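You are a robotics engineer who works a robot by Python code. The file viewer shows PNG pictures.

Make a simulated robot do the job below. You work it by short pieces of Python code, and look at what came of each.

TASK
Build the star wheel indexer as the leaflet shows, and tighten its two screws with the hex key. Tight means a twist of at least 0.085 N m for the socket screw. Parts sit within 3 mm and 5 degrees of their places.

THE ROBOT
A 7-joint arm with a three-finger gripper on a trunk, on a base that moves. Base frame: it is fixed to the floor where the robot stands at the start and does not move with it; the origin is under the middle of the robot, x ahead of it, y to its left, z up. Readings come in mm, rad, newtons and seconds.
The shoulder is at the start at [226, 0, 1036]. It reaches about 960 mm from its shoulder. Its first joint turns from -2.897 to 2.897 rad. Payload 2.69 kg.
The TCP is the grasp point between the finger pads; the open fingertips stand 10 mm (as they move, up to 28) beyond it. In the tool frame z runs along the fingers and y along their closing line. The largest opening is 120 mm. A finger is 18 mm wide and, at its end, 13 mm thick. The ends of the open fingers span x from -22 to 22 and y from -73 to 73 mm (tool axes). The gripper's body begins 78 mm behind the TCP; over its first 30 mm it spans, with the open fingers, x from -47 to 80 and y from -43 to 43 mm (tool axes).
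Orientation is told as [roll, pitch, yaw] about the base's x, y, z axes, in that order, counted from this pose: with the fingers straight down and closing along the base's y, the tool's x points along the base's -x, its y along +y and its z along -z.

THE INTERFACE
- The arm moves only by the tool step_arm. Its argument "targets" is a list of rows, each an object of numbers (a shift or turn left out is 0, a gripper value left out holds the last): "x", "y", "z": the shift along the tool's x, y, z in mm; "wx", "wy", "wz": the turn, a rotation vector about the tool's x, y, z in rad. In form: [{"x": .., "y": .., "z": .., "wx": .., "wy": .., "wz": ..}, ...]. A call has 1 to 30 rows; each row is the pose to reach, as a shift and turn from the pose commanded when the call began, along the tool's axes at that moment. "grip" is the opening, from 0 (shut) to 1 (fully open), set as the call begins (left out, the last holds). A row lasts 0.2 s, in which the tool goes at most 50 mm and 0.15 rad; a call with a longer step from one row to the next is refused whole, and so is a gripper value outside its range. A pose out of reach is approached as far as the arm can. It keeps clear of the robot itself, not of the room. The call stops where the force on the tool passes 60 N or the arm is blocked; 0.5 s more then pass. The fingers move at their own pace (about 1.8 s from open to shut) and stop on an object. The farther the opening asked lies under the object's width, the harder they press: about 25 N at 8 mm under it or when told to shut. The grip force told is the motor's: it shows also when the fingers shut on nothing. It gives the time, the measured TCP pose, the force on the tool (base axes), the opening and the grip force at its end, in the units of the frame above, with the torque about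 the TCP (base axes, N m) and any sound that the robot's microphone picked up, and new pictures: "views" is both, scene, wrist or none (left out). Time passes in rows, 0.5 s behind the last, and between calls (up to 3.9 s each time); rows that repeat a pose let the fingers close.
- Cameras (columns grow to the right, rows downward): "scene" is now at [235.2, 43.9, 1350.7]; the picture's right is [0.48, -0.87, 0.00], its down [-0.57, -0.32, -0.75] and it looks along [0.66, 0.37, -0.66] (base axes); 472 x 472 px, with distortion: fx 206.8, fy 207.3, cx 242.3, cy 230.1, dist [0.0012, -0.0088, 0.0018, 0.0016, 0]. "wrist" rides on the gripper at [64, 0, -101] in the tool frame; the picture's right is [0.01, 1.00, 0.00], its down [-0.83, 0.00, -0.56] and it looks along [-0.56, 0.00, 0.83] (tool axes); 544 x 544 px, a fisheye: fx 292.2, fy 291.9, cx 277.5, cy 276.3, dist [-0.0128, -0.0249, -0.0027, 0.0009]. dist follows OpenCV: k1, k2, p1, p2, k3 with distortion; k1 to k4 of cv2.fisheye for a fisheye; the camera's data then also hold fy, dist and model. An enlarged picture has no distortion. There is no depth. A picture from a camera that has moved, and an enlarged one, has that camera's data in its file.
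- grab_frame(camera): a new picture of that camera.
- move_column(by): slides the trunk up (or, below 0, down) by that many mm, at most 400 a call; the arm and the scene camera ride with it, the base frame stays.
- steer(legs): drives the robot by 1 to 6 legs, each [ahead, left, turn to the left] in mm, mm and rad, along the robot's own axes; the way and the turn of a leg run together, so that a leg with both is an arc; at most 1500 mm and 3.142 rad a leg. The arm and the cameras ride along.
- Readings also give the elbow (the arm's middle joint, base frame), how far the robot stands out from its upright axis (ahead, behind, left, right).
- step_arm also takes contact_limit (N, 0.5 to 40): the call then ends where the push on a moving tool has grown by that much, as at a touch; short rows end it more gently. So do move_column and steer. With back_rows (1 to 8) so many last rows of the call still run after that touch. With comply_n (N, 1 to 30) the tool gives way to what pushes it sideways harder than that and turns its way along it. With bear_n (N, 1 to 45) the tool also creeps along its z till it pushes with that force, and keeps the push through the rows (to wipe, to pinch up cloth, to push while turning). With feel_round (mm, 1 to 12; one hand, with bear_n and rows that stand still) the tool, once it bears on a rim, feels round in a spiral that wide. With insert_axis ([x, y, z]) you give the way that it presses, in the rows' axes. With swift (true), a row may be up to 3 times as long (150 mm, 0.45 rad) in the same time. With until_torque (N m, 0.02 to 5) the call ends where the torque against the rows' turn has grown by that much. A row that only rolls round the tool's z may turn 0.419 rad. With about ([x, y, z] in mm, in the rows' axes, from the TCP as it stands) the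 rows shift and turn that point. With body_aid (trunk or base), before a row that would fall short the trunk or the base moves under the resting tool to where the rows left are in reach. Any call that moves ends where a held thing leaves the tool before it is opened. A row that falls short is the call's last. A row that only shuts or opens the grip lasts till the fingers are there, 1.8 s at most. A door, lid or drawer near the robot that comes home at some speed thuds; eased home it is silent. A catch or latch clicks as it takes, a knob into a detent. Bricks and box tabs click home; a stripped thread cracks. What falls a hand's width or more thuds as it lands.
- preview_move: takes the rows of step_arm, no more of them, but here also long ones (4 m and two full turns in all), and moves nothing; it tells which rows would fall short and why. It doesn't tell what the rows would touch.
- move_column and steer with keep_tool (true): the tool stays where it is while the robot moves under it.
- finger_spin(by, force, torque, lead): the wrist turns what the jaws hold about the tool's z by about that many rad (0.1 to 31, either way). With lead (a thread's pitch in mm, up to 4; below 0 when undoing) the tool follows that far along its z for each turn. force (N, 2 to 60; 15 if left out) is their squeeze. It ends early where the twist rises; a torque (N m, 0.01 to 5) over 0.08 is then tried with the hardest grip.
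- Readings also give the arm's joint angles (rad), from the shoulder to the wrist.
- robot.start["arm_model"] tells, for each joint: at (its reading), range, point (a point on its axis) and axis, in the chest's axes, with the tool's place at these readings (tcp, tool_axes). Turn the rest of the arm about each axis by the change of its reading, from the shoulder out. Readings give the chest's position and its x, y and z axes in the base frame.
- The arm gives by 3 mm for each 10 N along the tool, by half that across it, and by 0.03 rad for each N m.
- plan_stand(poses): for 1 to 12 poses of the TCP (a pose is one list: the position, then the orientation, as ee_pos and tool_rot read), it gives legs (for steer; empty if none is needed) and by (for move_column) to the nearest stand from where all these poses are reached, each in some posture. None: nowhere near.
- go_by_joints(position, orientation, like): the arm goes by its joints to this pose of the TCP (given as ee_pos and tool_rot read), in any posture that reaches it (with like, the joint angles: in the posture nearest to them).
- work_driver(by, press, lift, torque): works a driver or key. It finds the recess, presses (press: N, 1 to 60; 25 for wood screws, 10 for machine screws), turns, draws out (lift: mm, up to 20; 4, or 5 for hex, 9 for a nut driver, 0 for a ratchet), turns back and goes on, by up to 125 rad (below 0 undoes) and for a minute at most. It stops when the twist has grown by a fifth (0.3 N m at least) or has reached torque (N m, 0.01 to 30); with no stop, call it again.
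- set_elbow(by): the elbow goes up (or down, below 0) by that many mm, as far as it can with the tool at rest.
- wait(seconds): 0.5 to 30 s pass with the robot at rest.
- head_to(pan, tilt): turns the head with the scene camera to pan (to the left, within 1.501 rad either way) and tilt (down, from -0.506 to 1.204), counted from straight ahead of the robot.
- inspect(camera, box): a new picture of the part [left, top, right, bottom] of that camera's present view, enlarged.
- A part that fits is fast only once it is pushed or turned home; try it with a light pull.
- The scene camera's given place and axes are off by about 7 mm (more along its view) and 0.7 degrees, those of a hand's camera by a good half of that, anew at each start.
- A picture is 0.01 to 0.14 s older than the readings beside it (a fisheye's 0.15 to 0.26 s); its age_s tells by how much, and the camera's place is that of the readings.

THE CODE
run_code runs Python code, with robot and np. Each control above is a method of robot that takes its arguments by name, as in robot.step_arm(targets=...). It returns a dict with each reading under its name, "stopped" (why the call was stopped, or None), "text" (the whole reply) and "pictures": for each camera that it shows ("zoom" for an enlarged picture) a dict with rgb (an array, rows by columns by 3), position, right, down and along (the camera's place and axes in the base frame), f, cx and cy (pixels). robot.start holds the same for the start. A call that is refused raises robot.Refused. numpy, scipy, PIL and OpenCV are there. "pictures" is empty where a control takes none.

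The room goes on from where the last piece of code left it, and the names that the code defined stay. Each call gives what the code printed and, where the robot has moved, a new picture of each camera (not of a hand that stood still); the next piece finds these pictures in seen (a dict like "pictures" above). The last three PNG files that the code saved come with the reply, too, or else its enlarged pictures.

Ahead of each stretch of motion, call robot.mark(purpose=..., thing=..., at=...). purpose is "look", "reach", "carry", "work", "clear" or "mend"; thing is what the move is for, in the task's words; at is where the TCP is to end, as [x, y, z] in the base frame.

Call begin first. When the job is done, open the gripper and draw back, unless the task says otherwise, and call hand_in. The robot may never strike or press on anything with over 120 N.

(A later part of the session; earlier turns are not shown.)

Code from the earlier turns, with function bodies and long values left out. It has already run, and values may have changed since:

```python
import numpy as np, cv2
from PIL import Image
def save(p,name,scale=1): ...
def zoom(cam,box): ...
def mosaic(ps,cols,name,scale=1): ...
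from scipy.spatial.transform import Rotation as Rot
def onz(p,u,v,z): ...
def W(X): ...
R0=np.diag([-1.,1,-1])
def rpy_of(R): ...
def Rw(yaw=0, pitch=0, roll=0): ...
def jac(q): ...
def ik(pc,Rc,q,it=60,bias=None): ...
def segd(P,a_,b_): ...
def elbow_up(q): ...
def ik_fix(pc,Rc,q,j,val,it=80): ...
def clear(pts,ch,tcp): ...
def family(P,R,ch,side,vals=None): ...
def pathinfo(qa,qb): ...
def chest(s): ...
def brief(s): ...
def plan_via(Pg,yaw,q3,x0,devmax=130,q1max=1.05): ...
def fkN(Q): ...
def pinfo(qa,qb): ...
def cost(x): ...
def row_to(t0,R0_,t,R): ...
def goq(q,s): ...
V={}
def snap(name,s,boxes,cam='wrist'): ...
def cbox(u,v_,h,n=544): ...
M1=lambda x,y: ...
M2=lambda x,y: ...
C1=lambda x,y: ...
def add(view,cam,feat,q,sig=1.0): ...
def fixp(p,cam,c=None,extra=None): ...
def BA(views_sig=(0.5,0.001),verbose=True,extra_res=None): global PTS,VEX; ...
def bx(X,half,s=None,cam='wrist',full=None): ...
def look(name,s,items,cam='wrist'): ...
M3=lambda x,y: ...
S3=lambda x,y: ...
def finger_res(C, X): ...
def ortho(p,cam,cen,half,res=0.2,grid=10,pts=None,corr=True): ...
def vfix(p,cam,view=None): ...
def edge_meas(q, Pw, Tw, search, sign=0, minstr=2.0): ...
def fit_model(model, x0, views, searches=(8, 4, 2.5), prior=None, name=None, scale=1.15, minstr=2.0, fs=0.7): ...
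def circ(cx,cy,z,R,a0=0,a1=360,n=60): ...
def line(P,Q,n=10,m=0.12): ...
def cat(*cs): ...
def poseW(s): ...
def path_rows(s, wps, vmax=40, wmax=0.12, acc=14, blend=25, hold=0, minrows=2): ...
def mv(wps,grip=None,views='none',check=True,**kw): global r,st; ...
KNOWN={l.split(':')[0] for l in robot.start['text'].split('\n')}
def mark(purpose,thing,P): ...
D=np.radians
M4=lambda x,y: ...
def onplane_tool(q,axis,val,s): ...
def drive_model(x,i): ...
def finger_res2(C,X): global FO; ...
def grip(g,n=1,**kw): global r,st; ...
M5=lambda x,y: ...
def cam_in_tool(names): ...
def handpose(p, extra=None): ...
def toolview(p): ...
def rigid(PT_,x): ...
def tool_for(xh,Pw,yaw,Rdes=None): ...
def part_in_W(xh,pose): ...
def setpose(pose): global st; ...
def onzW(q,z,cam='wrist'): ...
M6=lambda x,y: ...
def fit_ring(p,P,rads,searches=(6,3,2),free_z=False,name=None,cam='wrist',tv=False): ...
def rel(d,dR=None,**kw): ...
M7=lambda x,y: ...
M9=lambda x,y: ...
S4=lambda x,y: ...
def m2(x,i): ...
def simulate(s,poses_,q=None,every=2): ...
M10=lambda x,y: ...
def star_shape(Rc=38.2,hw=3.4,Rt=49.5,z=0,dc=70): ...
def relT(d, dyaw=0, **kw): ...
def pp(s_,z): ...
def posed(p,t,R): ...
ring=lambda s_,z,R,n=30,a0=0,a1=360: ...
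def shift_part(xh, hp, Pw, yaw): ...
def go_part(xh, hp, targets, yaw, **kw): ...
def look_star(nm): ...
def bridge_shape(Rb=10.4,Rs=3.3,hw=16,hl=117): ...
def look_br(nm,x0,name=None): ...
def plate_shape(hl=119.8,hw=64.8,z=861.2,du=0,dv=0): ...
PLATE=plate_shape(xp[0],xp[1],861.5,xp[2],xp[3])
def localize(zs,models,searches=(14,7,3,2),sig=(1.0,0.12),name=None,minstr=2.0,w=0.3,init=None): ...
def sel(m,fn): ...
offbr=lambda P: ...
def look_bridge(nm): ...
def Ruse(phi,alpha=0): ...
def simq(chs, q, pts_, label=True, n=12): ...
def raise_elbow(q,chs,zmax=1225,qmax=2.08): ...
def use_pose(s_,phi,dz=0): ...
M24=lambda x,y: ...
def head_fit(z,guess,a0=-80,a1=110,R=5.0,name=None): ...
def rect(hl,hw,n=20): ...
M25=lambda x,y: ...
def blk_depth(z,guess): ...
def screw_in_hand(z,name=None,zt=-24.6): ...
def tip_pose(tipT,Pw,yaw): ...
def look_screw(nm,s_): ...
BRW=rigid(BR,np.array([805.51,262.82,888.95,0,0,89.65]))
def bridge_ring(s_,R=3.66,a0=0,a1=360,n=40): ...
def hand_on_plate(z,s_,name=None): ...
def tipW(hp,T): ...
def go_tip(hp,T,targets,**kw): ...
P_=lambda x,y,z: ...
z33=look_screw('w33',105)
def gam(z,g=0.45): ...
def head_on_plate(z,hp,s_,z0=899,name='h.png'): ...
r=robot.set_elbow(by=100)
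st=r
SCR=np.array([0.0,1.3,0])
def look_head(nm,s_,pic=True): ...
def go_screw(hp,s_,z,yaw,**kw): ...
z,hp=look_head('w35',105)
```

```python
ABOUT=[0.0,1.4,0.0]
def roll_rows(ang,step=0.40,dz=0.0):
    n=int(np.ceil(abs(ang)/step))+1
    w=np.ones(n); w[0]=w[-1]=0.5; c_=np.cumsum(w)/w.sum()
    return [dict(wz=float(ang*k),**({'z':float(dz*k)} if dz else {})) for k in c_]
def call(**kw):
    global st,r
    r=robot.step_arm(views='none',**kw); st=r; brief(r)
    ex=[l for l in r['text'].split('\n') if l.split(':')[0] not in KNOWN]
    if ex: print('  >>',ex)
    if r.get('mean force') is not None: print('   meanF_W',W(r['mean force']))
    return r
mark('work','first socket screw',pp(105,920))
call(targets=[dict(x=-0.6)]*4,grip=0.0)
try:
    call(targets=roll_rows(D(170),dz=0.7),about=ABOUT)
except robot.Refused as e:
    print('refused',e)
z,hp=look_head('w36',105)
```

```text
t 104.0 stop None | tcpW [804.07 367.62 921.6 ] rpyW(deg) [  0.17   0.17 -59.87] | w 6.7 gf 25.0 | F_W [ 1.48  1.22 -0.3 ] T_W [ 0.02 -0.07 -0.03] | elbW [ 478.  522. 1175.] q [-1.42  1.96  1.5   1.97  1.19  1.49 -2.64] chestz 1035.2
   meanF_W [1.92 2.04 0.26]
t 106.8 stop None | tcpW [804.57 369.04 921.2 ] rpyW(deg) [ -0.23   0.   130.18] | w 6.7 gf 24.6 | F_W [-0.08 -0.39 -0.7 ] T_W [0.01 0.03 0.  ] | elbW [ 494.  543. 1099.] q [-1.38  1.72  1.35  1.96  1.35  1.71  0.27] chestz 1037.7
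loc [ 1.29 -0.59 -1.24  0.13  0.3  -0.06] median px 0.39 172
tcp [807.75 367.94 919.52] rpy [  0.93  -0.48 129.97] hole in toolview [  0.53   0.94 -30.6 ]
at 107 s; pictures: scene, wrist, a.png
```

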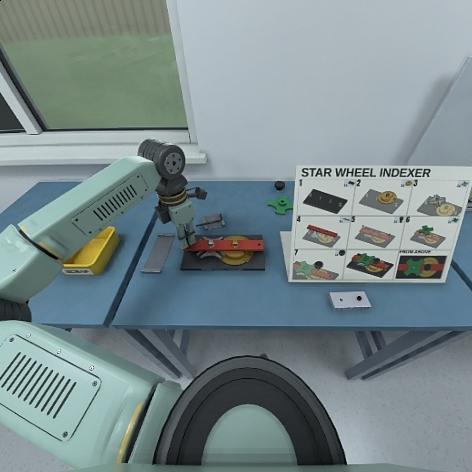

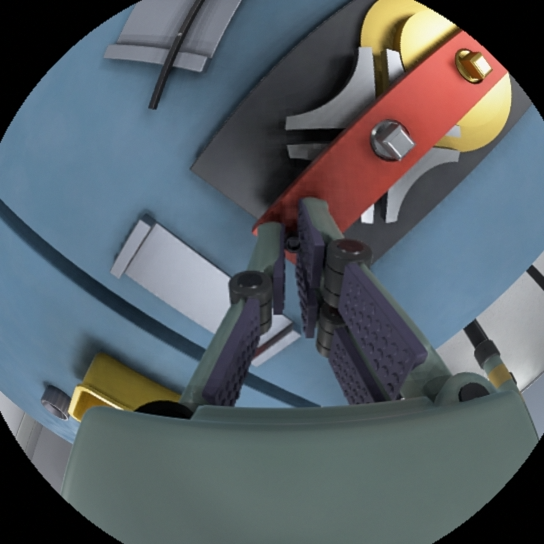

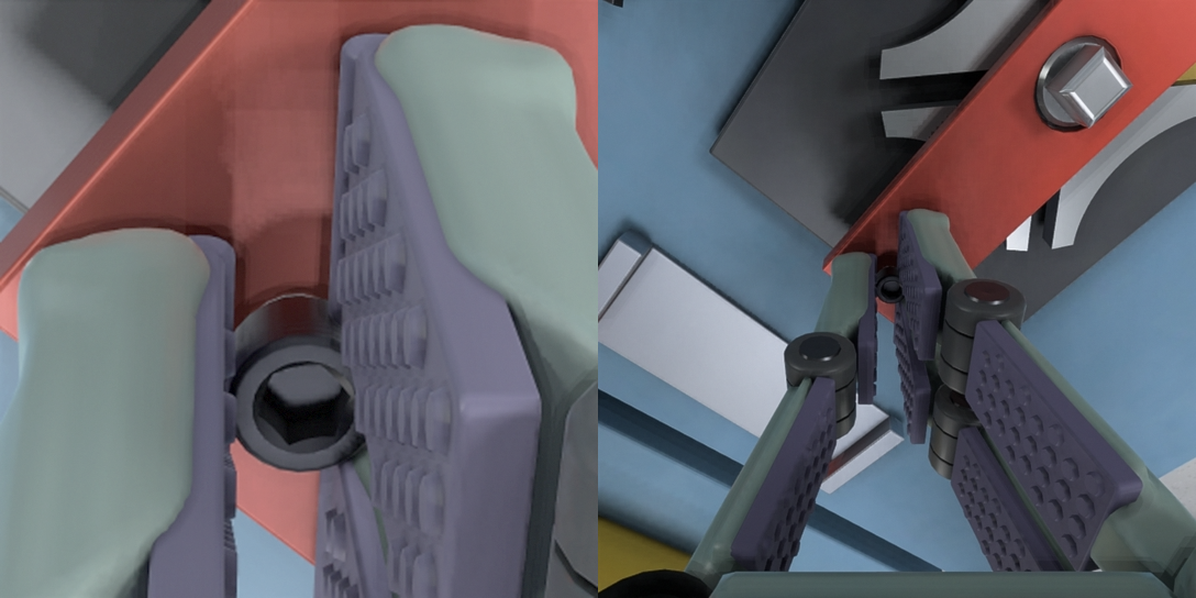

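```python
def wind_back(ang,dz=0.8):
    rows=[dict(z=-dz*k) for k in (0.3,0.7,1.0)]+[dict(r_,z=-dz) for r_ in roll_rows(-ang)]
    return call(targets=rows,about=ABOUT,grip=0.125)
def stroke(ang,dz=0.8,g=0.0,step=0.40,**kw):
    return call(targets=[dict(z=0.0)]*3+roll_rows(ang,step,dz),about=ABOUT,grip=g,**kw)
call(targets=roll_rows(D(125),dz=0.3),about=ABOUT)
wind_back(D(295),1.0)
stroke(D(295))
wind_back(D(295))
z,hp=look_head('w37',105)
def head_h(z,hp,s_,z0=898,name='h.png'):
    q=posed(gam(z),*hp); c_=pp(s_,0); cam=W(q['position']); az=np.degrees(np.arctan2(c_[1]-cam[1],c_[0]-cam[0]))
    x=fit_model(lambda x,i: circ(c_[0]+x[0]*np.sin(D(az)),c_[1]-x[0]*np.cos(D(az)),x[1]-0.4,4.8,az-90,az+90,40),[0,z0],[q],searches=(14,6,2))
    on=np.array([c_[0]+x[0]*np.sin(D(az)),c_[1]-x[0]*np.cos(D(az)),x[1]]); print('head top',on,'gap',round(on[2]-894.95,2))
    im=ortho(q,'wrist',np.r_[on[:2],on[2]-0.6],8,0.025,grid=0,corr=False); n=im.shape[0]
    for a_ in range(0,360,10):
        f_=lambda R_:(int(n/2-np.sin(D(a_))*R_/0.025),int(n/2-np.cos(D(a_))*R_/0.025))
        cv2.line(im,f_(5.3),f_(6.1 if a_%30==0 else 5.7),(255,255,0),1)
        if a_%30==0: cv2.putText(im,str(a_),(f_(7)[0]-12,f_(7)[1]+5),0,0.5,(255,255,255),1)
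    Image.fromarray(im).save(name); return on,im
on,im=head_h(z['s1'],hp,105,897.7)
```

```text
t 108.7 stop None | tcpW [803.43 367.95 919.8 ] rpyW(deg) [-0.06 -0.23  4.98] | w 6.7 gf 25.2 | F_W [ 2.75  0.45 -0.7 ] T_W [ 0.06 -0.   -0.01] | elbW [ 492.  545. 1096.] q [-1.38  1.72  1.35  1.97  1.35  1.71  2.44] chestz 1037.4
t 113.4 stop None | tcpW [805.07 367.   921.6 ] rpyW(deg) [  0.11   0.29 -59.76] | w 15.1 gf 0.0 | F_W [-0.17  0.65 -0.2 ] T_W [-0.01  0.02  0.05] | elbW [ 481.  525. 1171.] q [-1.41  1.94  1.49  1.96  1.2   1.5  -2.65] chestz 1037.5
t 117.7 stop None | tcpW [804.19 367.18 920.2 ] rpyW(deg) [ 0.17 -0.29  5.16] | w 5.3 gf 23.8 | F_W [1.63 2.42 0.2 ] T_W [ 0.03 -0.07  0.02] | elbW [ 494.  543. 1094.] q [-1.37  1.71  1.35  1.97  1.36  1.72  2.43] chestz 1037.1
t 121.9 stop None | tcpW [801.96 366.32 921.9 ] rpyW(deg) [  0.06   0.   -59.82] | w 15.0 gf 0.2 | F_W [ 0.61 -0.02  0.2 ] T_W [-0.03 -0.   -0.04] | elbW [ 478.  528. 1165.] q [-1.42  1.92  1.48  1.97  1.21  1.52 -2.65] chestz 1037.6
loc [ 0.24 -0.39  0.32  0.07  0.39 -0.1 ] median px 0.26 245
tcp [804.35 366.61 921.7 ] rpy [  0.73   0.15 -59.84] hole in toolview [  0.12   1.64 -32.77]
fit [ -0.08 898.53] median err px 0.23 n 40
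head top [806.2  367.67 898.53] gap 3.58
at 122 s; pictures: scene, wrist, a.png, h.png
```

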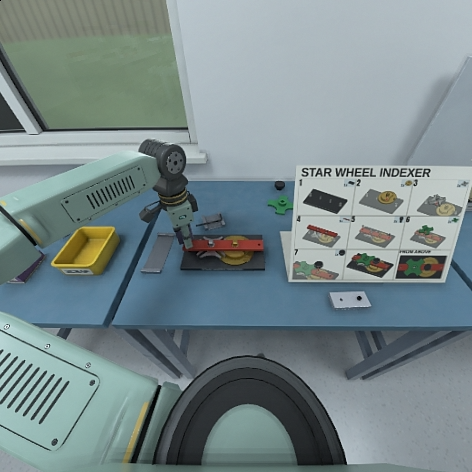

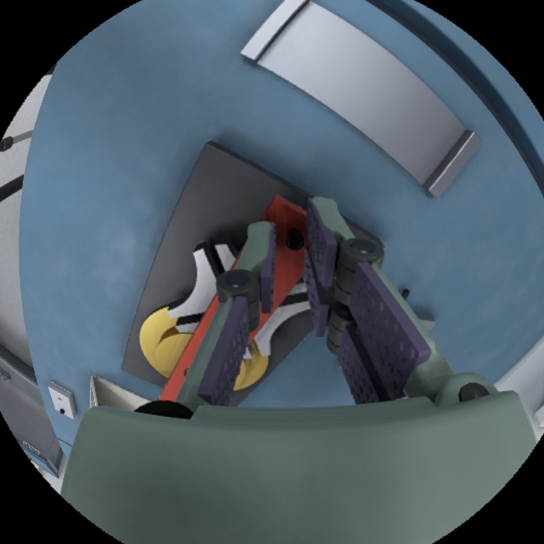

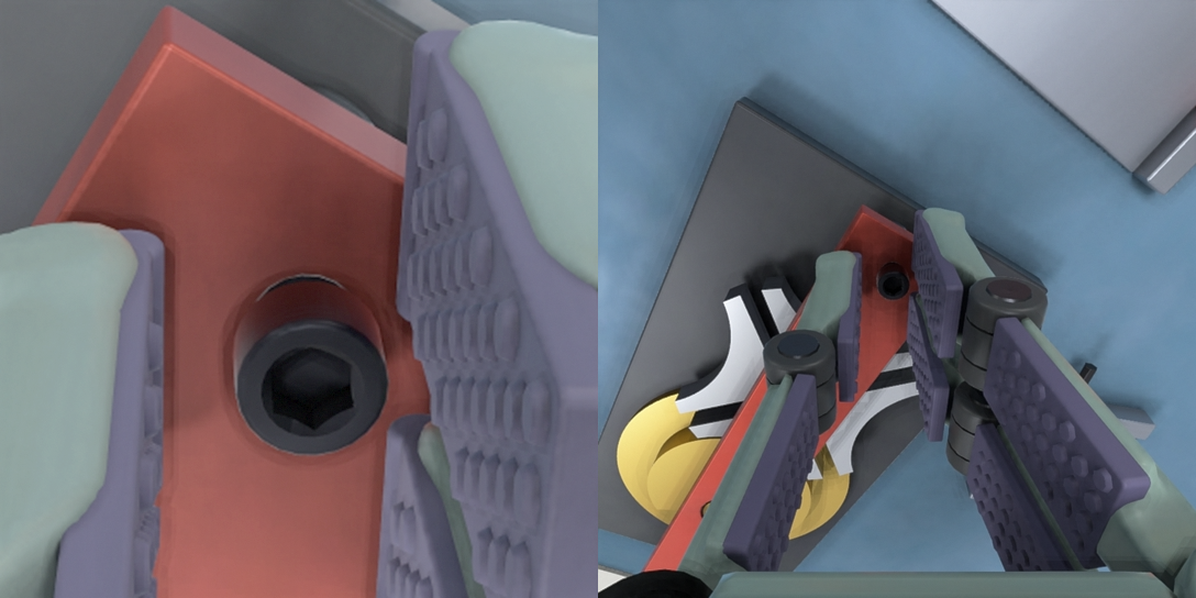

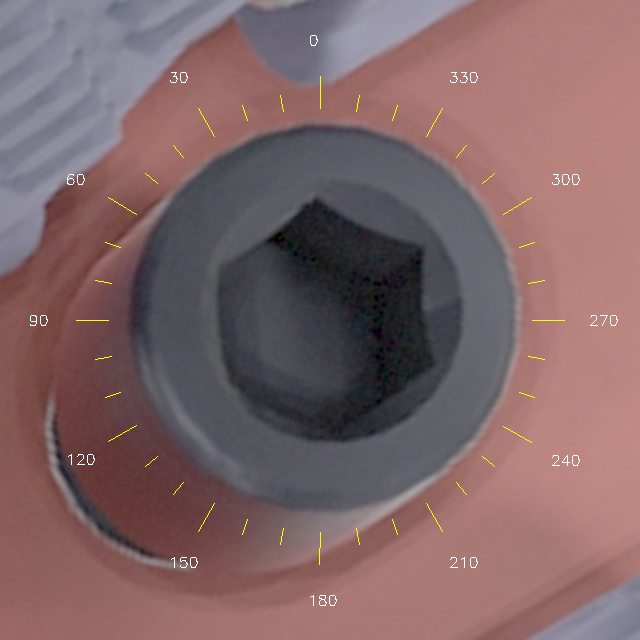

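```python
call(targets=[dict(z=0.8,y=0.2)]*3+[dict(r_,z=r_['z']+0.8,y=0.2) for r_ in roll_rows(D(295),0.40,0.6)],about=ABOUT,grip=0.0,until_torque=0.08)
if st['stopped'] is None:
    wind_back(D(295),0.7); stroke(D(295),0.7,until_torque=0.08)
if st['stopped'] is None:
    wind_back(D(295),0.7)
z,hp=look_head('w38',105)
on,im=head_h(z['s1'],hp,105,896.7)
```

```text
t 126.2 stop None | tcpW [805.04 366.39 921.6 ] rpyW(deg) [ 0.06 -0.23  5.1 ] | w 5.3 gf 23.7 | F_W [-1.06  0.32  1.1 ] T_W [ 0.04  0.08 -0.02] | elbW [ 495.  545. 1094.] q [-1.38  1.71  1.34  1.96  1.36  1.72  2.44] chestz 1036.8
t 130.2 stop None | tcpW [803.7 368.3 922.2] rpyW(deg) [  0.23   0.11 -59.59] | w 14.8 gf 0.0 | F_W [ 0.76 -0.77 -0.3 ] T_W [ 0.01 -0.   -0.02] | elbW [ 482.  530. 1157.] q [-1.41  1.9   1.47  1.96  1.23  1.54 -2.66] chestz 1038.1
t 134.5 stop None | tcpW [804.71 366.26 920.9 ] rpyW(deg) [-0.06  0.    5.16] | w 5.2 gf 23.6 | F_W [-3.57 -0.48  0.1 ] T_W [-0.05  0.15  0.  ] | elbW [ 494.  543. 1088.] q [-1.37  1.69  1.33  1.96  1.36  1.74  2.44] chestz 1035.2
t 140.0 stop None | tcpW [802.24 367.18 921.4 ] rpyW(deg) [  0.11   0.17 -59.59] | w 14.9 gf 0.1 | F_W [-0.27  0.16 -1.1 ] T_W [-0.02 -0.01 -0.01] | elbW [ 479.  525. 1172.] q [-1.42  1.95  1.49  1.97  1.2   1.5  -2.65] chestz 1034.9
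loc [-0.19 -0.67 -0.94  0.43  0.47 -0.21] median px 0.36 235
tcp [804.64 366.2  920.95] rpy [  0.93   0.58 -59.8 ] hole in toolview [ -0.14   1.48 -32.03]
fit [ -0.18 897.6 ] median err px 0.23 n 40
head top [806.28 367.74 897.6 ] gap 2.65
at 140 s; pictures: scene, wrist, a.png, h.png
```

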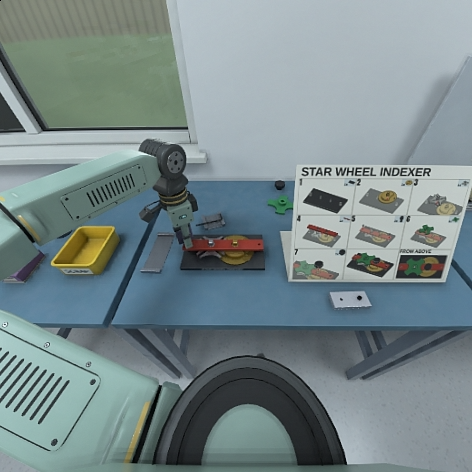

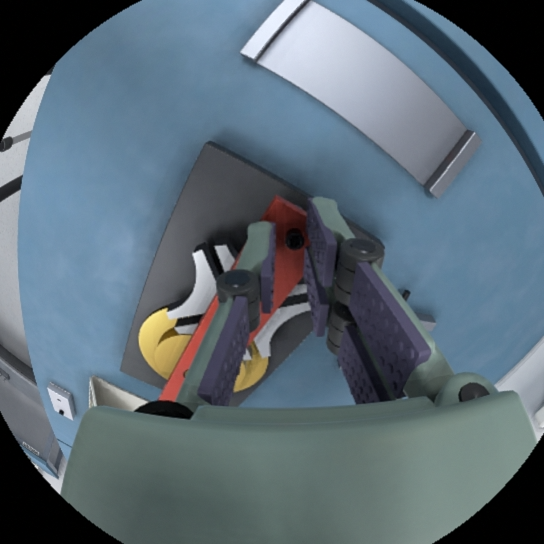

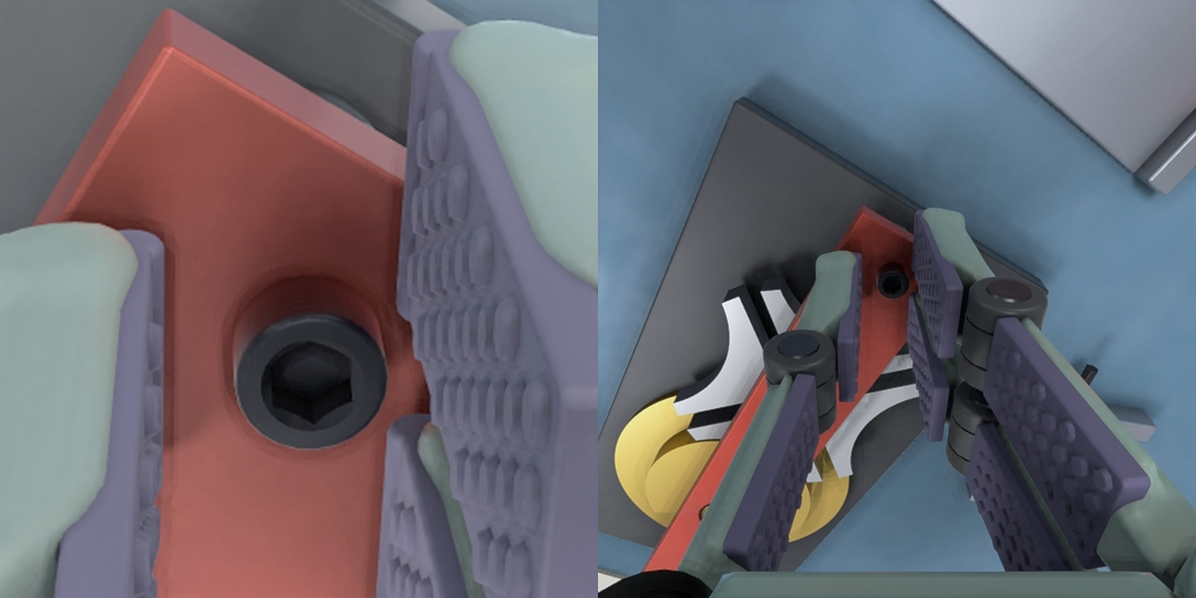

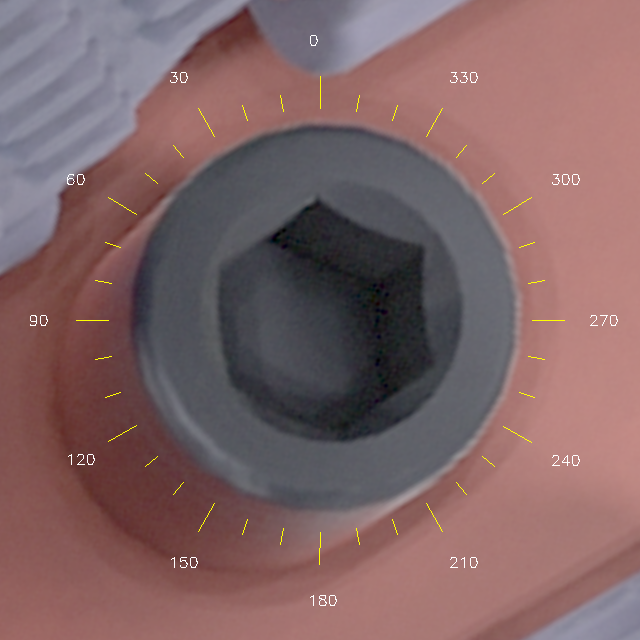

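```python
call(targets=[dict(z=0.6)]*3+[dict(r_,z=r_['z']+0.6) for r_ in roll_rows(D(295),0.33,0.5)],about=ABOUT,grip=0.036,until_torque=0.05)
```

```text
t 144.9 stop stopped in row 20: the torque grew by the amount asked; the commanded pose is now the measured one | tcpW [804.63 366.89 919.8 ] rpyW(deg) [ 0.11  0.11 14.5 ] | w 6.8 gf 6.0 | F_W [-0.87 -0.74  0.3 ] T_W [ 0.01 -0.02  0.02] | elbW [ 495.  541. 1098.] q [-1.38  1.73  1.36  1.96  1.34  1.71  2.28] chestz 1034.9
  >> ['stopped in row 20: the torque grew by the amount asked; the commanded pose is now the measured one']
at 145 s; pictures: scene, wrist
```

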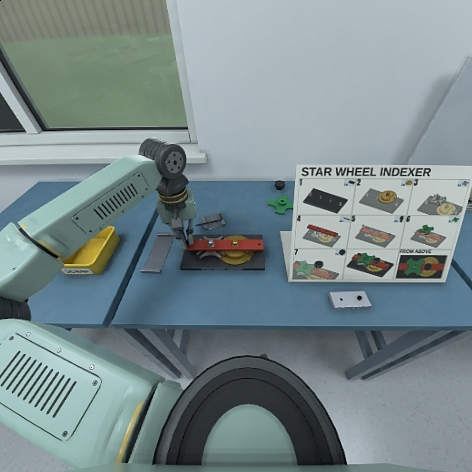

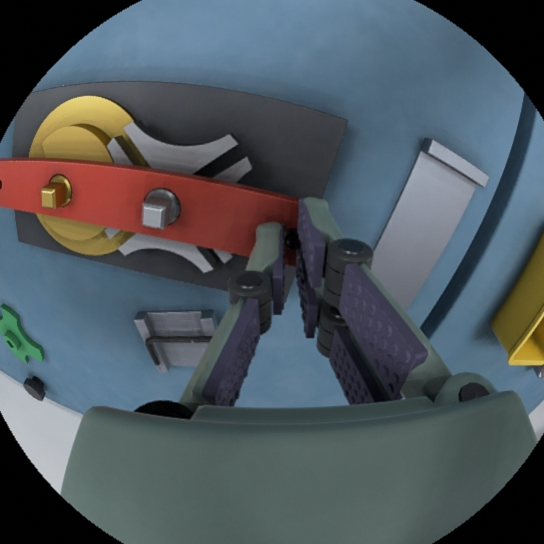

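```python
z,hp=look_head('w39',105,False)
zs=zoom('scene',bx(pp(105,893),10,cam='scene'))
mosaic([gam(zoom('wrist',cbox(293,238,20)),0.55),gam(zs,0.6)],2,'a.png',1.15)
```

```text
loc [ 1.04 -0.45  1.16 -0.29  0.27 -0.51] median px 0.32 155
tcp [806.53 366.25 920.31] rpy [ 0.79  0.17 13.98] hole in toolview [  0.04   0.99 -31.37]
at 145 s; pictures: a.png
```

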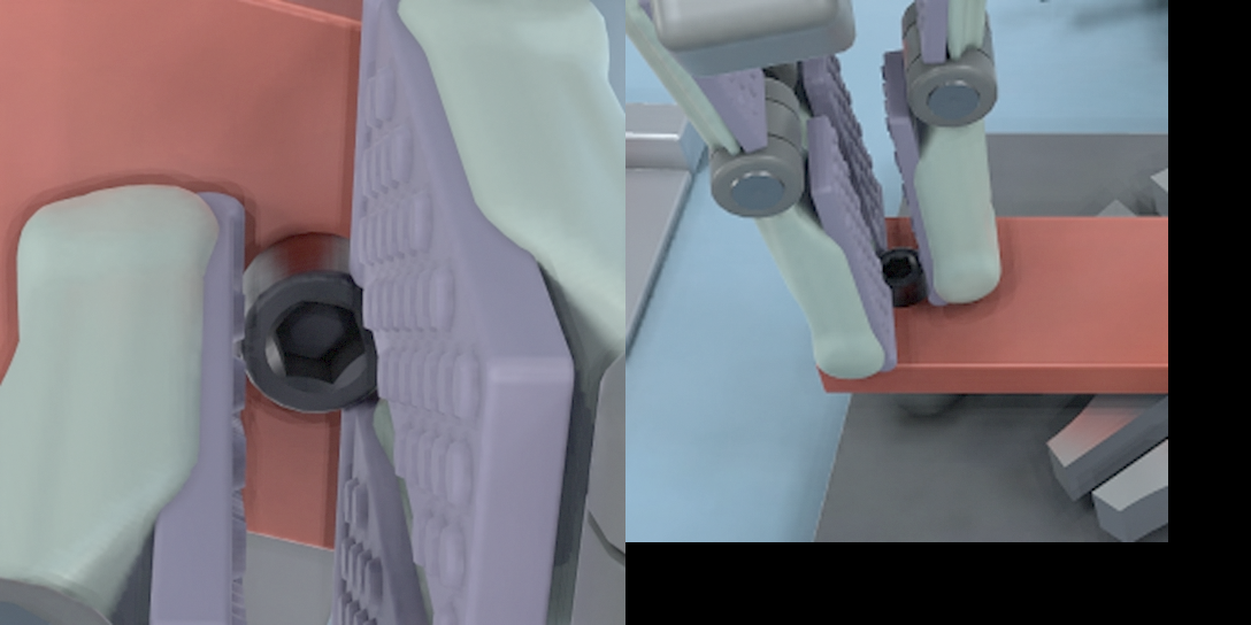

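```python
a0=gam(zoom('wrist',cbox(293,238,20)),0.55)
call(targets=[dict(wz=D(25)*k/5) for k in range(1,6)],about=ABOUT)
mosaic([a0,gam(zoom('wrist',cbox(293,238,20)),0.55)],2,'a.png',1.15)
```

```text
t 146.2 stop None | tcpW [803.28 366.76 921.3 ] rpyW(deg) [  0.23   0.23 -10.49] | w 7.9 gf 9.1 | F_W [-0.6   2.99 -1.3 ] T_W [0.08 0.01 0.04] | elbW [ 497.  544. 1089.] q [-1.37  1.7   1.33  1.96  1.37  1.74  2.71] chestz 1034.9
at 146 s; pictures: scene, wrist, a.png
```

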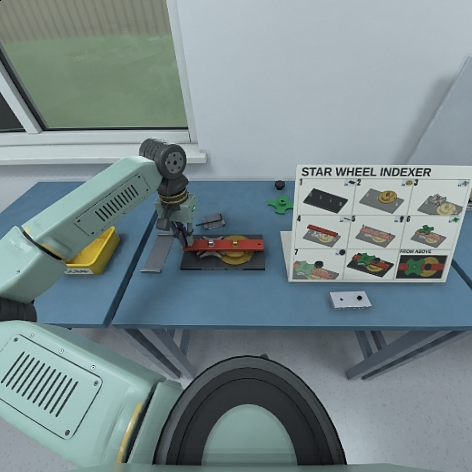

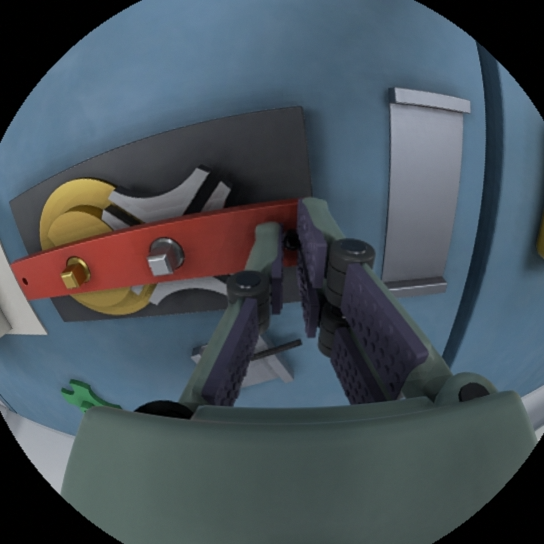

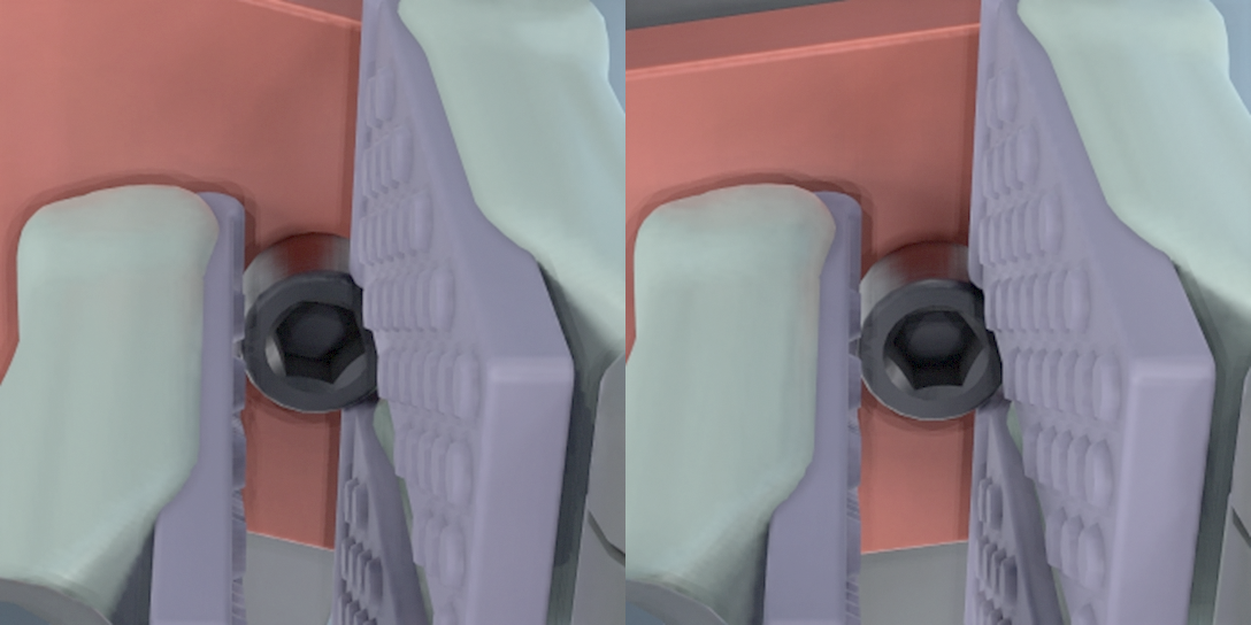

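```python
mark('clear','first socket screw',pp(105,960))
call(targets=[dict(z=-k) for k in (0.4,1.0,2.5,6,10)],grip=0.15)
z,hp=look_head('w40',105,False)
onL,imL=head_h(z['s1'],hp,105,895.3,'hL.png'); hpL=hp; zL=z
mark('reach','second socket screw',(651.3,-82.8,892))
t,_=poseW(st)
wps=[((t[0]-5,t[1]-5,962),Rw(D(0))),((685,170,965),Rw(D(75))),((652,-60,945),Rw(D(135))),((651.3,-82.8,906),None)]
rows,ps=path_rows(st,wps,blend=25,wmax=0.14); simulate(st,ps,every=3)
mv(wps,blend=25,wmax=0.14,hold=2)
v=snap('w41',st,dict(blk=cbox(250,270,100),s1=cbox(293,232,32)))
mosaic(list(v['z'].values()),2,'a.png',1.15)
```

```text
t 147.7 stop None | tcpW [803.72 367.38 930.5 ] rpyW(deg) [  0.29   0.23 -10.6 ] | w 17.6 gf 0.0 | F_W [ 0.02 -0.41 -0.3 ] T_W [-0.02  0.01  0.03] | elbW [ 497.  542. 1096.] q [-1.37  1.71  1.32  1.95  1.35  1.76  2.71] chestz 1035.0
loc [ 0.69 -1.16 -2.35 -0.15  0.37 -0.17] median px 0.35 179
tcp [805.53 366.46 927.25] rpy [  0.93   0.31 -10.67] hole in toolview [  0.58   0.63 -38.31]
fit [ -0.18 896.04] median err px 0.34 n 40
head top [806.14 367.79 896.04] gap 1.09
0 [803. 367. 934.] q [-1.37  1.72  1.31  1.95  1.34  1.76  2.68] elb [ 497.  543. 1096.] leaf [376, 294, 285] cam 304 err 0.0
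3 [785. 340. 962.] q [-1.38  1.78  1.26  2.01  1.24  1.75  2.3 ] elb [ 493.  539. 1122.] leaf [376, 280, 258] cam 265 err 0.0
6 [750. 280. 963.] q [-1.37  1.87  1.24  2.17  1.14  1.66  1.72] elb [ 493.  530. 1151.] leaf [376, 239, 199] cam 200 err 0.0
9 [715. 221. 964.] q [-1.34  1.99  1.22  2.29  1.03  1.54  1.17] elb [ 499.  511. 1192.] leaf [376, 214, 146] cam 154 err 0.0
12 [683. 157. 964.] q [-1.27  2.15  1.2   2.37  0.91  1.39  0.62] elb [ 513.  473. 1243.] leaf [376, 204, 103] cam 136 err 0.0
15 [670.  69. 956.] q [-0.94  2.16  1.25  2.35  0.94  1.36 -0.06] elb [ 594.  418. 1245.] leaf [376, 196, 78] cam 118 err 0.0
18 [658. -20. 948.] q [-0.59  2.16  1.36  2.25  0.98  1.35 -0.69] elb [ 658.  337. 1242.] leaf [344, 203, 85] cam 102 err 0.0
21 [651. -80. 912.] q [-0.34  2.15  1.54  2.17  1.06  1.28 -0.98] elb [ 688.  270. 1234.] leaf [277, 188, 72] cam 81 err 0.0
22 [651. -83. 906.] q [-0.32  2.15  1.55  2.17  1.07  1.27 -0.99] elb [ 691.  265. 1232.] leaf [272, 185, 69] cam 79 err 0.0
t 153.0 stop None | tcpW [652.   -83.78 906.1 ] rpyW(deg) [  0.     0.4  134.99] | w 17.6 gf 0.1 | F_W [ 0.57  0.8  -0.4 ] T_W [0.03 0.03 0.02] | elbW [ 734.  271. 1142.] q [-0.3   1.85  1.41  2.17  1.26  1.54 -1.1 ] chestz 1039.2
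at 153 s; pictures: scene, wrist, hL.png, a.png
```

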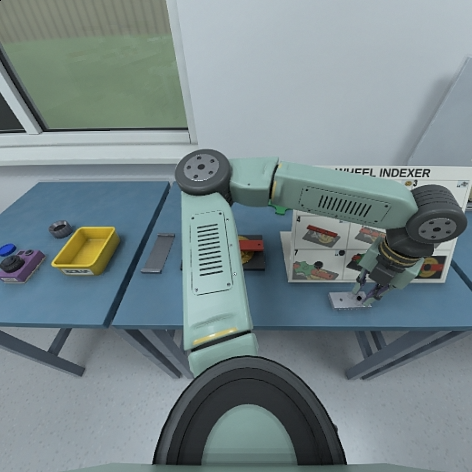

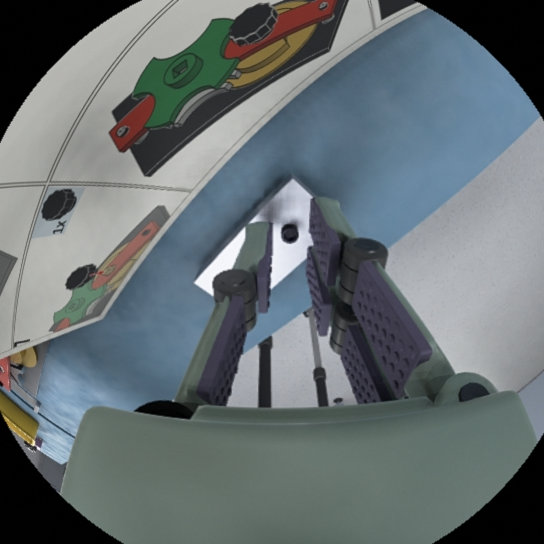

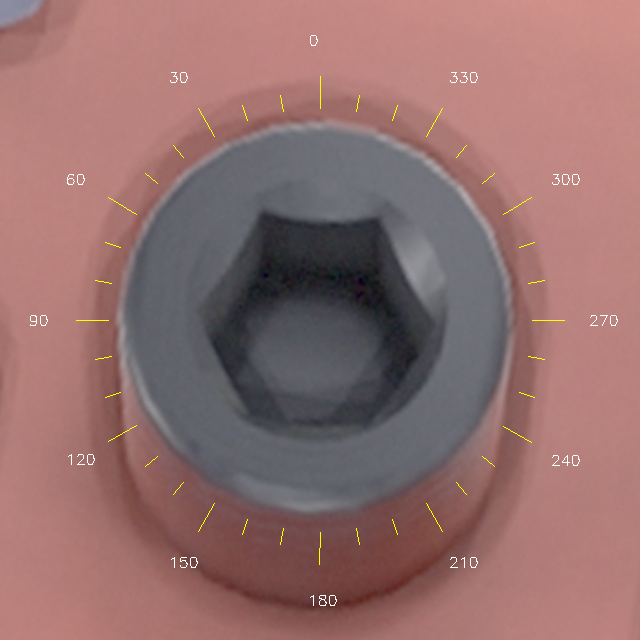

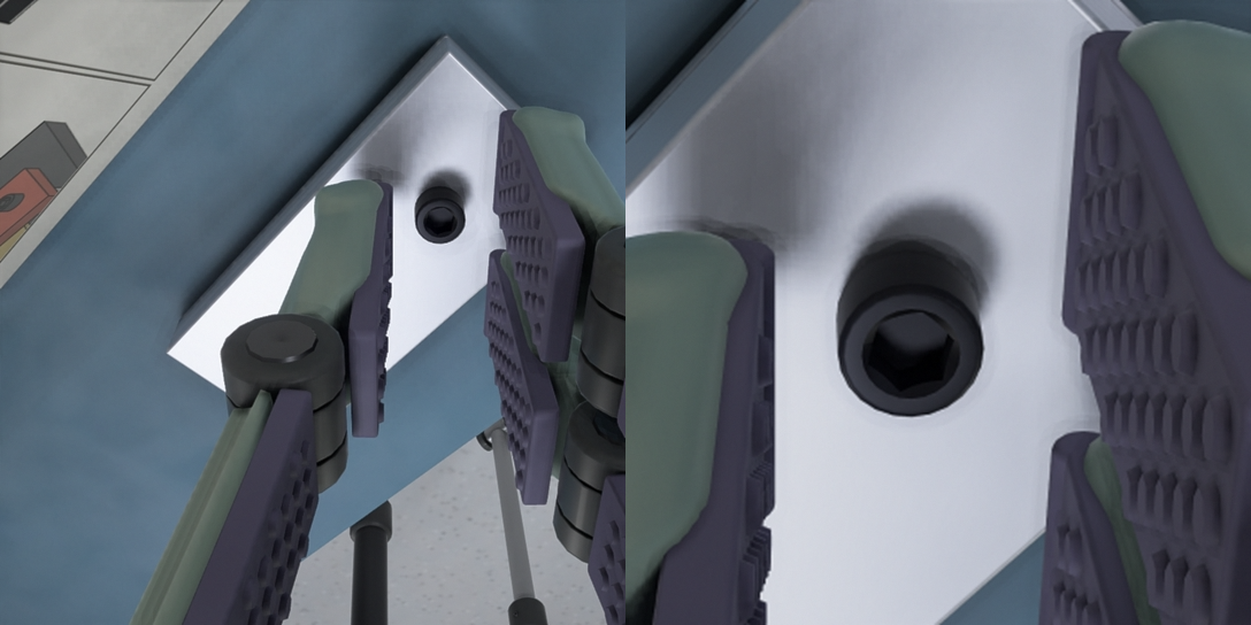

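```python
z41=V['w41']['z']
g=W(onz(toolview(z41['s1']),(910-625.6)/1.15,355/1.15,-36.5)); print(g)
x1=head_fit(z41['s1'],g,-100,100,R=4.8)
xk=blk_depth(z41['blk'],[g[0]+16.3,g[1]-15.5,-44.5,-43.4])
print('ref w26',head_fit(V['w26']['z']['s1'],[-1.8,0.2,-21],-100,100,R=4.8))
```

```text
[  2.98  -0.21 -36.5 ]
fit [  2.5   -0.23 -36.06] median err px 0.03 n 40
fit [ 19.89 -15.03 -44.69 -42.29] median err px 0.25 n 50
fit [ -1.82  -0.22 -20.96] median err px 0.18 n 40
ref w26 [ -1.82  -0.22 -20.96]
at 153 s; pictures: b.png
```

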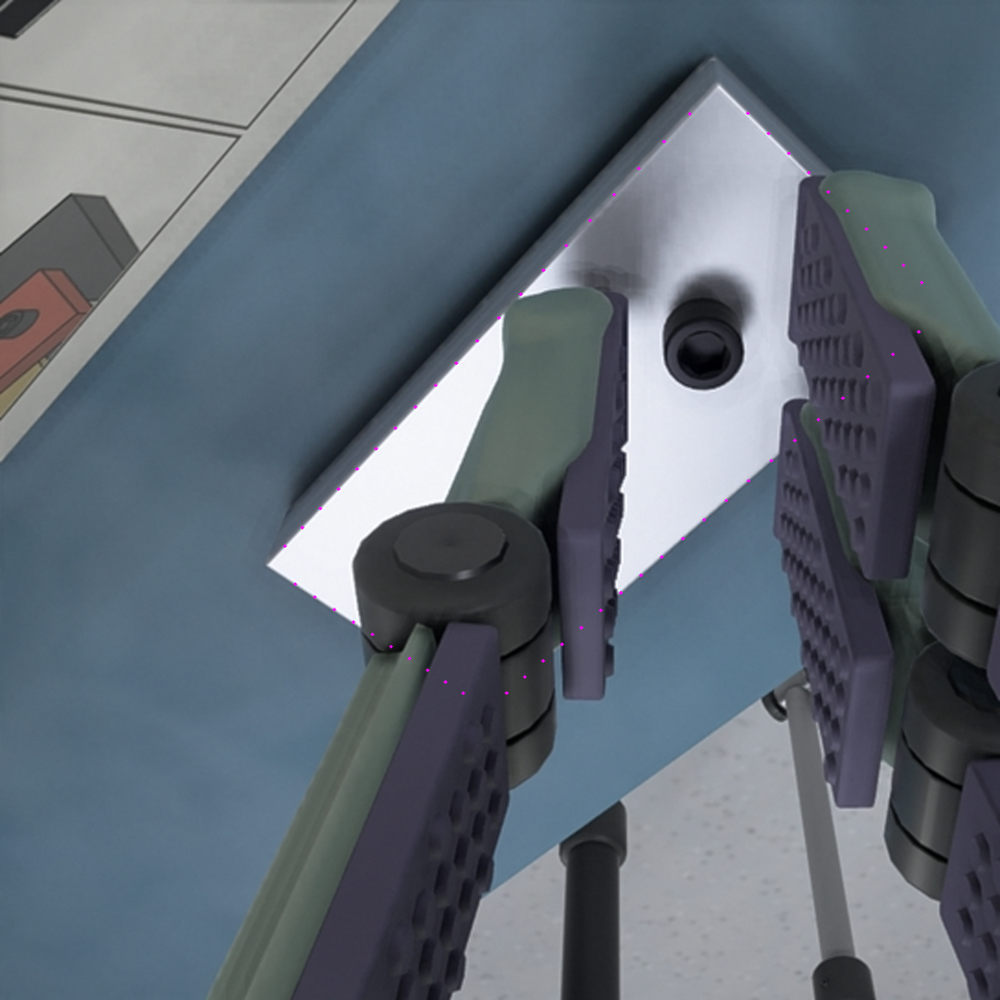

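```python
relT((2.5,-1.4,-12.8),0,vmax=5,acc=4,check=False)
grip(0.0)
mark('carry','second socket screw',pp(-105,921))
v=snap('w42',st,dict(s1=cbox(293,235,32))); a0=v['z']['s1']
Pt,Rt=tip_pose([0,1.1,-38.5],pp(-105,895),269.75)
t,_=poseW(st)
wps=[((t[0],t[1],915),None),((655,-20,960),Rw(D(140))),((690,170,965),Rw(D(205))),((Pt[0],Pt[1]+8,962),Rt),(Pt,Rt)]
rows,ps=path_rows(st,wps,blend=14,wmax=0.14,acc=9); simulate(st,ps,every=2); print(len(rows))
save(gam(a0,0.7),'a.png',1.2)
```

```text
t 154.3 stop None | tcpW [652.31 -81.8  896.  ] rpyW(deg) [ -0.     0.4  134.87] | w 17.6 gf 0.1 | F_W [ 0.96 -0.3   0.2 ] T_W [-0.01  0.    0.02] | elbW [ 737.  270. 1133.] q [-0.3   1.83  1.42  2.19  1.28  1.54 -1.11] chestz 1035.2
t 155.2 stop None | tcpW [650.39 -81.2  896.4 ] rpyW(deg) [ -0.     0.4  134.87] | w 0.1 gf 18.7 | F_W [-1.11  0.54  3.  ] T_W [ 0.02 -0.01  0.  ] | elbW [ 731.  272. 1131.] q [-0.3   1.83  1.42  2.19  1.28  1.54 -1.11] chestz 1035.3
0 [650. -81. 901.] q [-0.3   1.84  1.41  2.19  1.27  1.54 -1.11] elb [ 733.  272. 1135.] leaf [222, 136, 68] cam 77 err 0.0
2 [652. -64. 927.] q [-0.36  1.86  1.34  2.2   1.21  1.58 -1.11] elb [ 725.  290. 1146.] leaf [244, 154, 80] cam 88 err 0.0
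4 [657. -12. 960.] q [-0.53  1.88  1.22  2.25  1.11  1.63 -1.13] elb [ 701.  345. 1157.] leaf [303, 185, 92] cam 95 err 0.0
6 [665.  35. 961.] q [-0.7   1.89  1.19  2.3   1.08  1.63 -1.3 ] elb [ 671.  394. 1160.] leaf [344, 196, 86] cam 80 err 0.0
8 [674.  81. 963.] q [-0.87  1.89  1.16  2.34  1.06  1.63 -1.45] elb [ 634.  439. 1161.] leaf [367, 197, 78] cam 70 err 0.0
10 [682. 127. 964.] q [-1.04  1.89  1.14  2.36  1.05  1.63 -1.58] elb [ 591.  475. 1161.] leaf [376, 196, 85] cam 86 err 0.0
12 [693. 169. 965.] q [-1.17  1.89  1.15  2.35  1.05  1.63 -1.71] elb [ 551.  500. 1162.] leaf [377, 201, 108] cam 134 err 0.0
14 [720. 169. 964.] q [-1.16  1.95  1.22  2.27  1.06  1.58 -1.92] elb [ 555.  490. 1179.] leaf [377, 180, 96] cam 143 err 0.0
16 [748. 168. 963.] q [-1.12  2.    1.29  2.19  1.06  1.54 -2.13] elb [ 562.  478. 1194.] leaf [377, 160, 88] cam 151 err 0.0
18 [776. 167. 963.] q [-1.08  2.05  1.36  2.1   1.06  1.5  -2.34] elb [ 570.  464. 1208.] leaf [377, 142, 85] cam 156 err 0.0
20 [800. 166. 962.] q [-1.04  2.09  1.43  2.03  1.05  1.47 -2.53] elb [ 579.  451. 1217.] leaf [377, 129, 84] cam 157 err 0.0
22 [804. 159. 938.] q [-1.01  2.07  1.48  2.04  1.08  1.42 -2.58] elb [ 590.  447. 1211.] leaf [377, 109, 77] cam 149 err 0.0
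23 [804. 158. 934.] q [-1.    2.07  1.49  2.05  1.09  1.41 -2.59] elb [ 591.  447. 1210.] leaf [377, 106, 76] cam 148 err 0.0
24
at 155 s; pictures: scene, wrist, a.png
```

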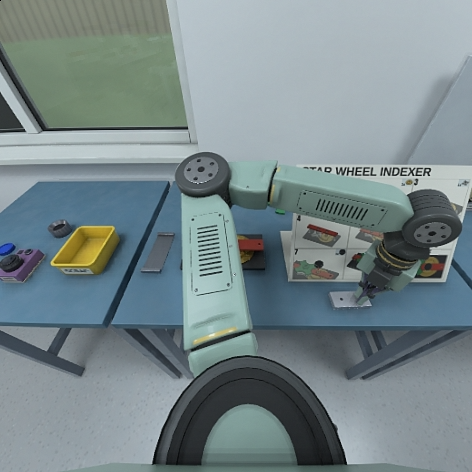

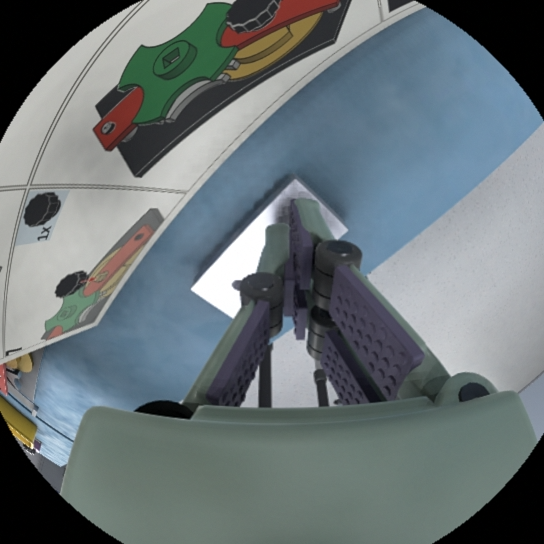

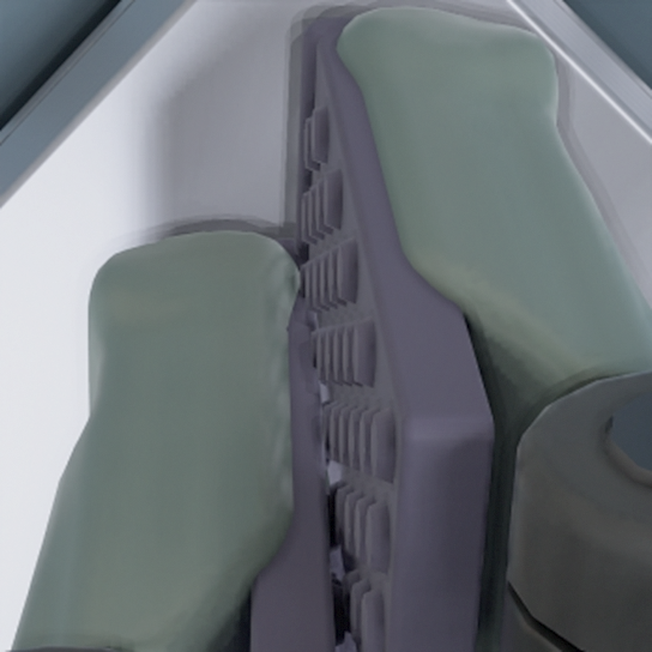

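```python
mark('mend','second socket screw',(651,-82,892))
call(targets=[dict(z=-1.0)]*2,grip=0.15)
v=snap('w43',st,dict(blk=cbox(250,270,100),s1=cbox(293,238,32)))
z43=v['z']; save(z43['s1'],'a.png',1.15)
x1=head_fit(z43['s1'],[0,1,-26],-100,100,R=4.8)
xk=blk_depth(z43['blk'],[17.3,-14,-35,-42.3])
```

```text
t 155.8 stop None | tcpW [650.65 -80.44 896.4 ] rpyW(deg) [ -0.     0.4  134.87] | w 18.0 gf 0.1 | F_W [ 0.92  0.01 -0.2 ] T_W [0.   0.   0.01] | elbW [ 735.  269. 1133.] q [-0.3   1.83  1.42  2.19  1.28  1.53 -1.11] chestz 1035.1
fit [  3.71   2.03 -34.34] median err px 0.76 n 27
fit [ 17.26 -14.19 -33.3  -42.27] median err px 0.25 n 46
at 156 s; pictures: scene, wrist, a.png, b.png
```

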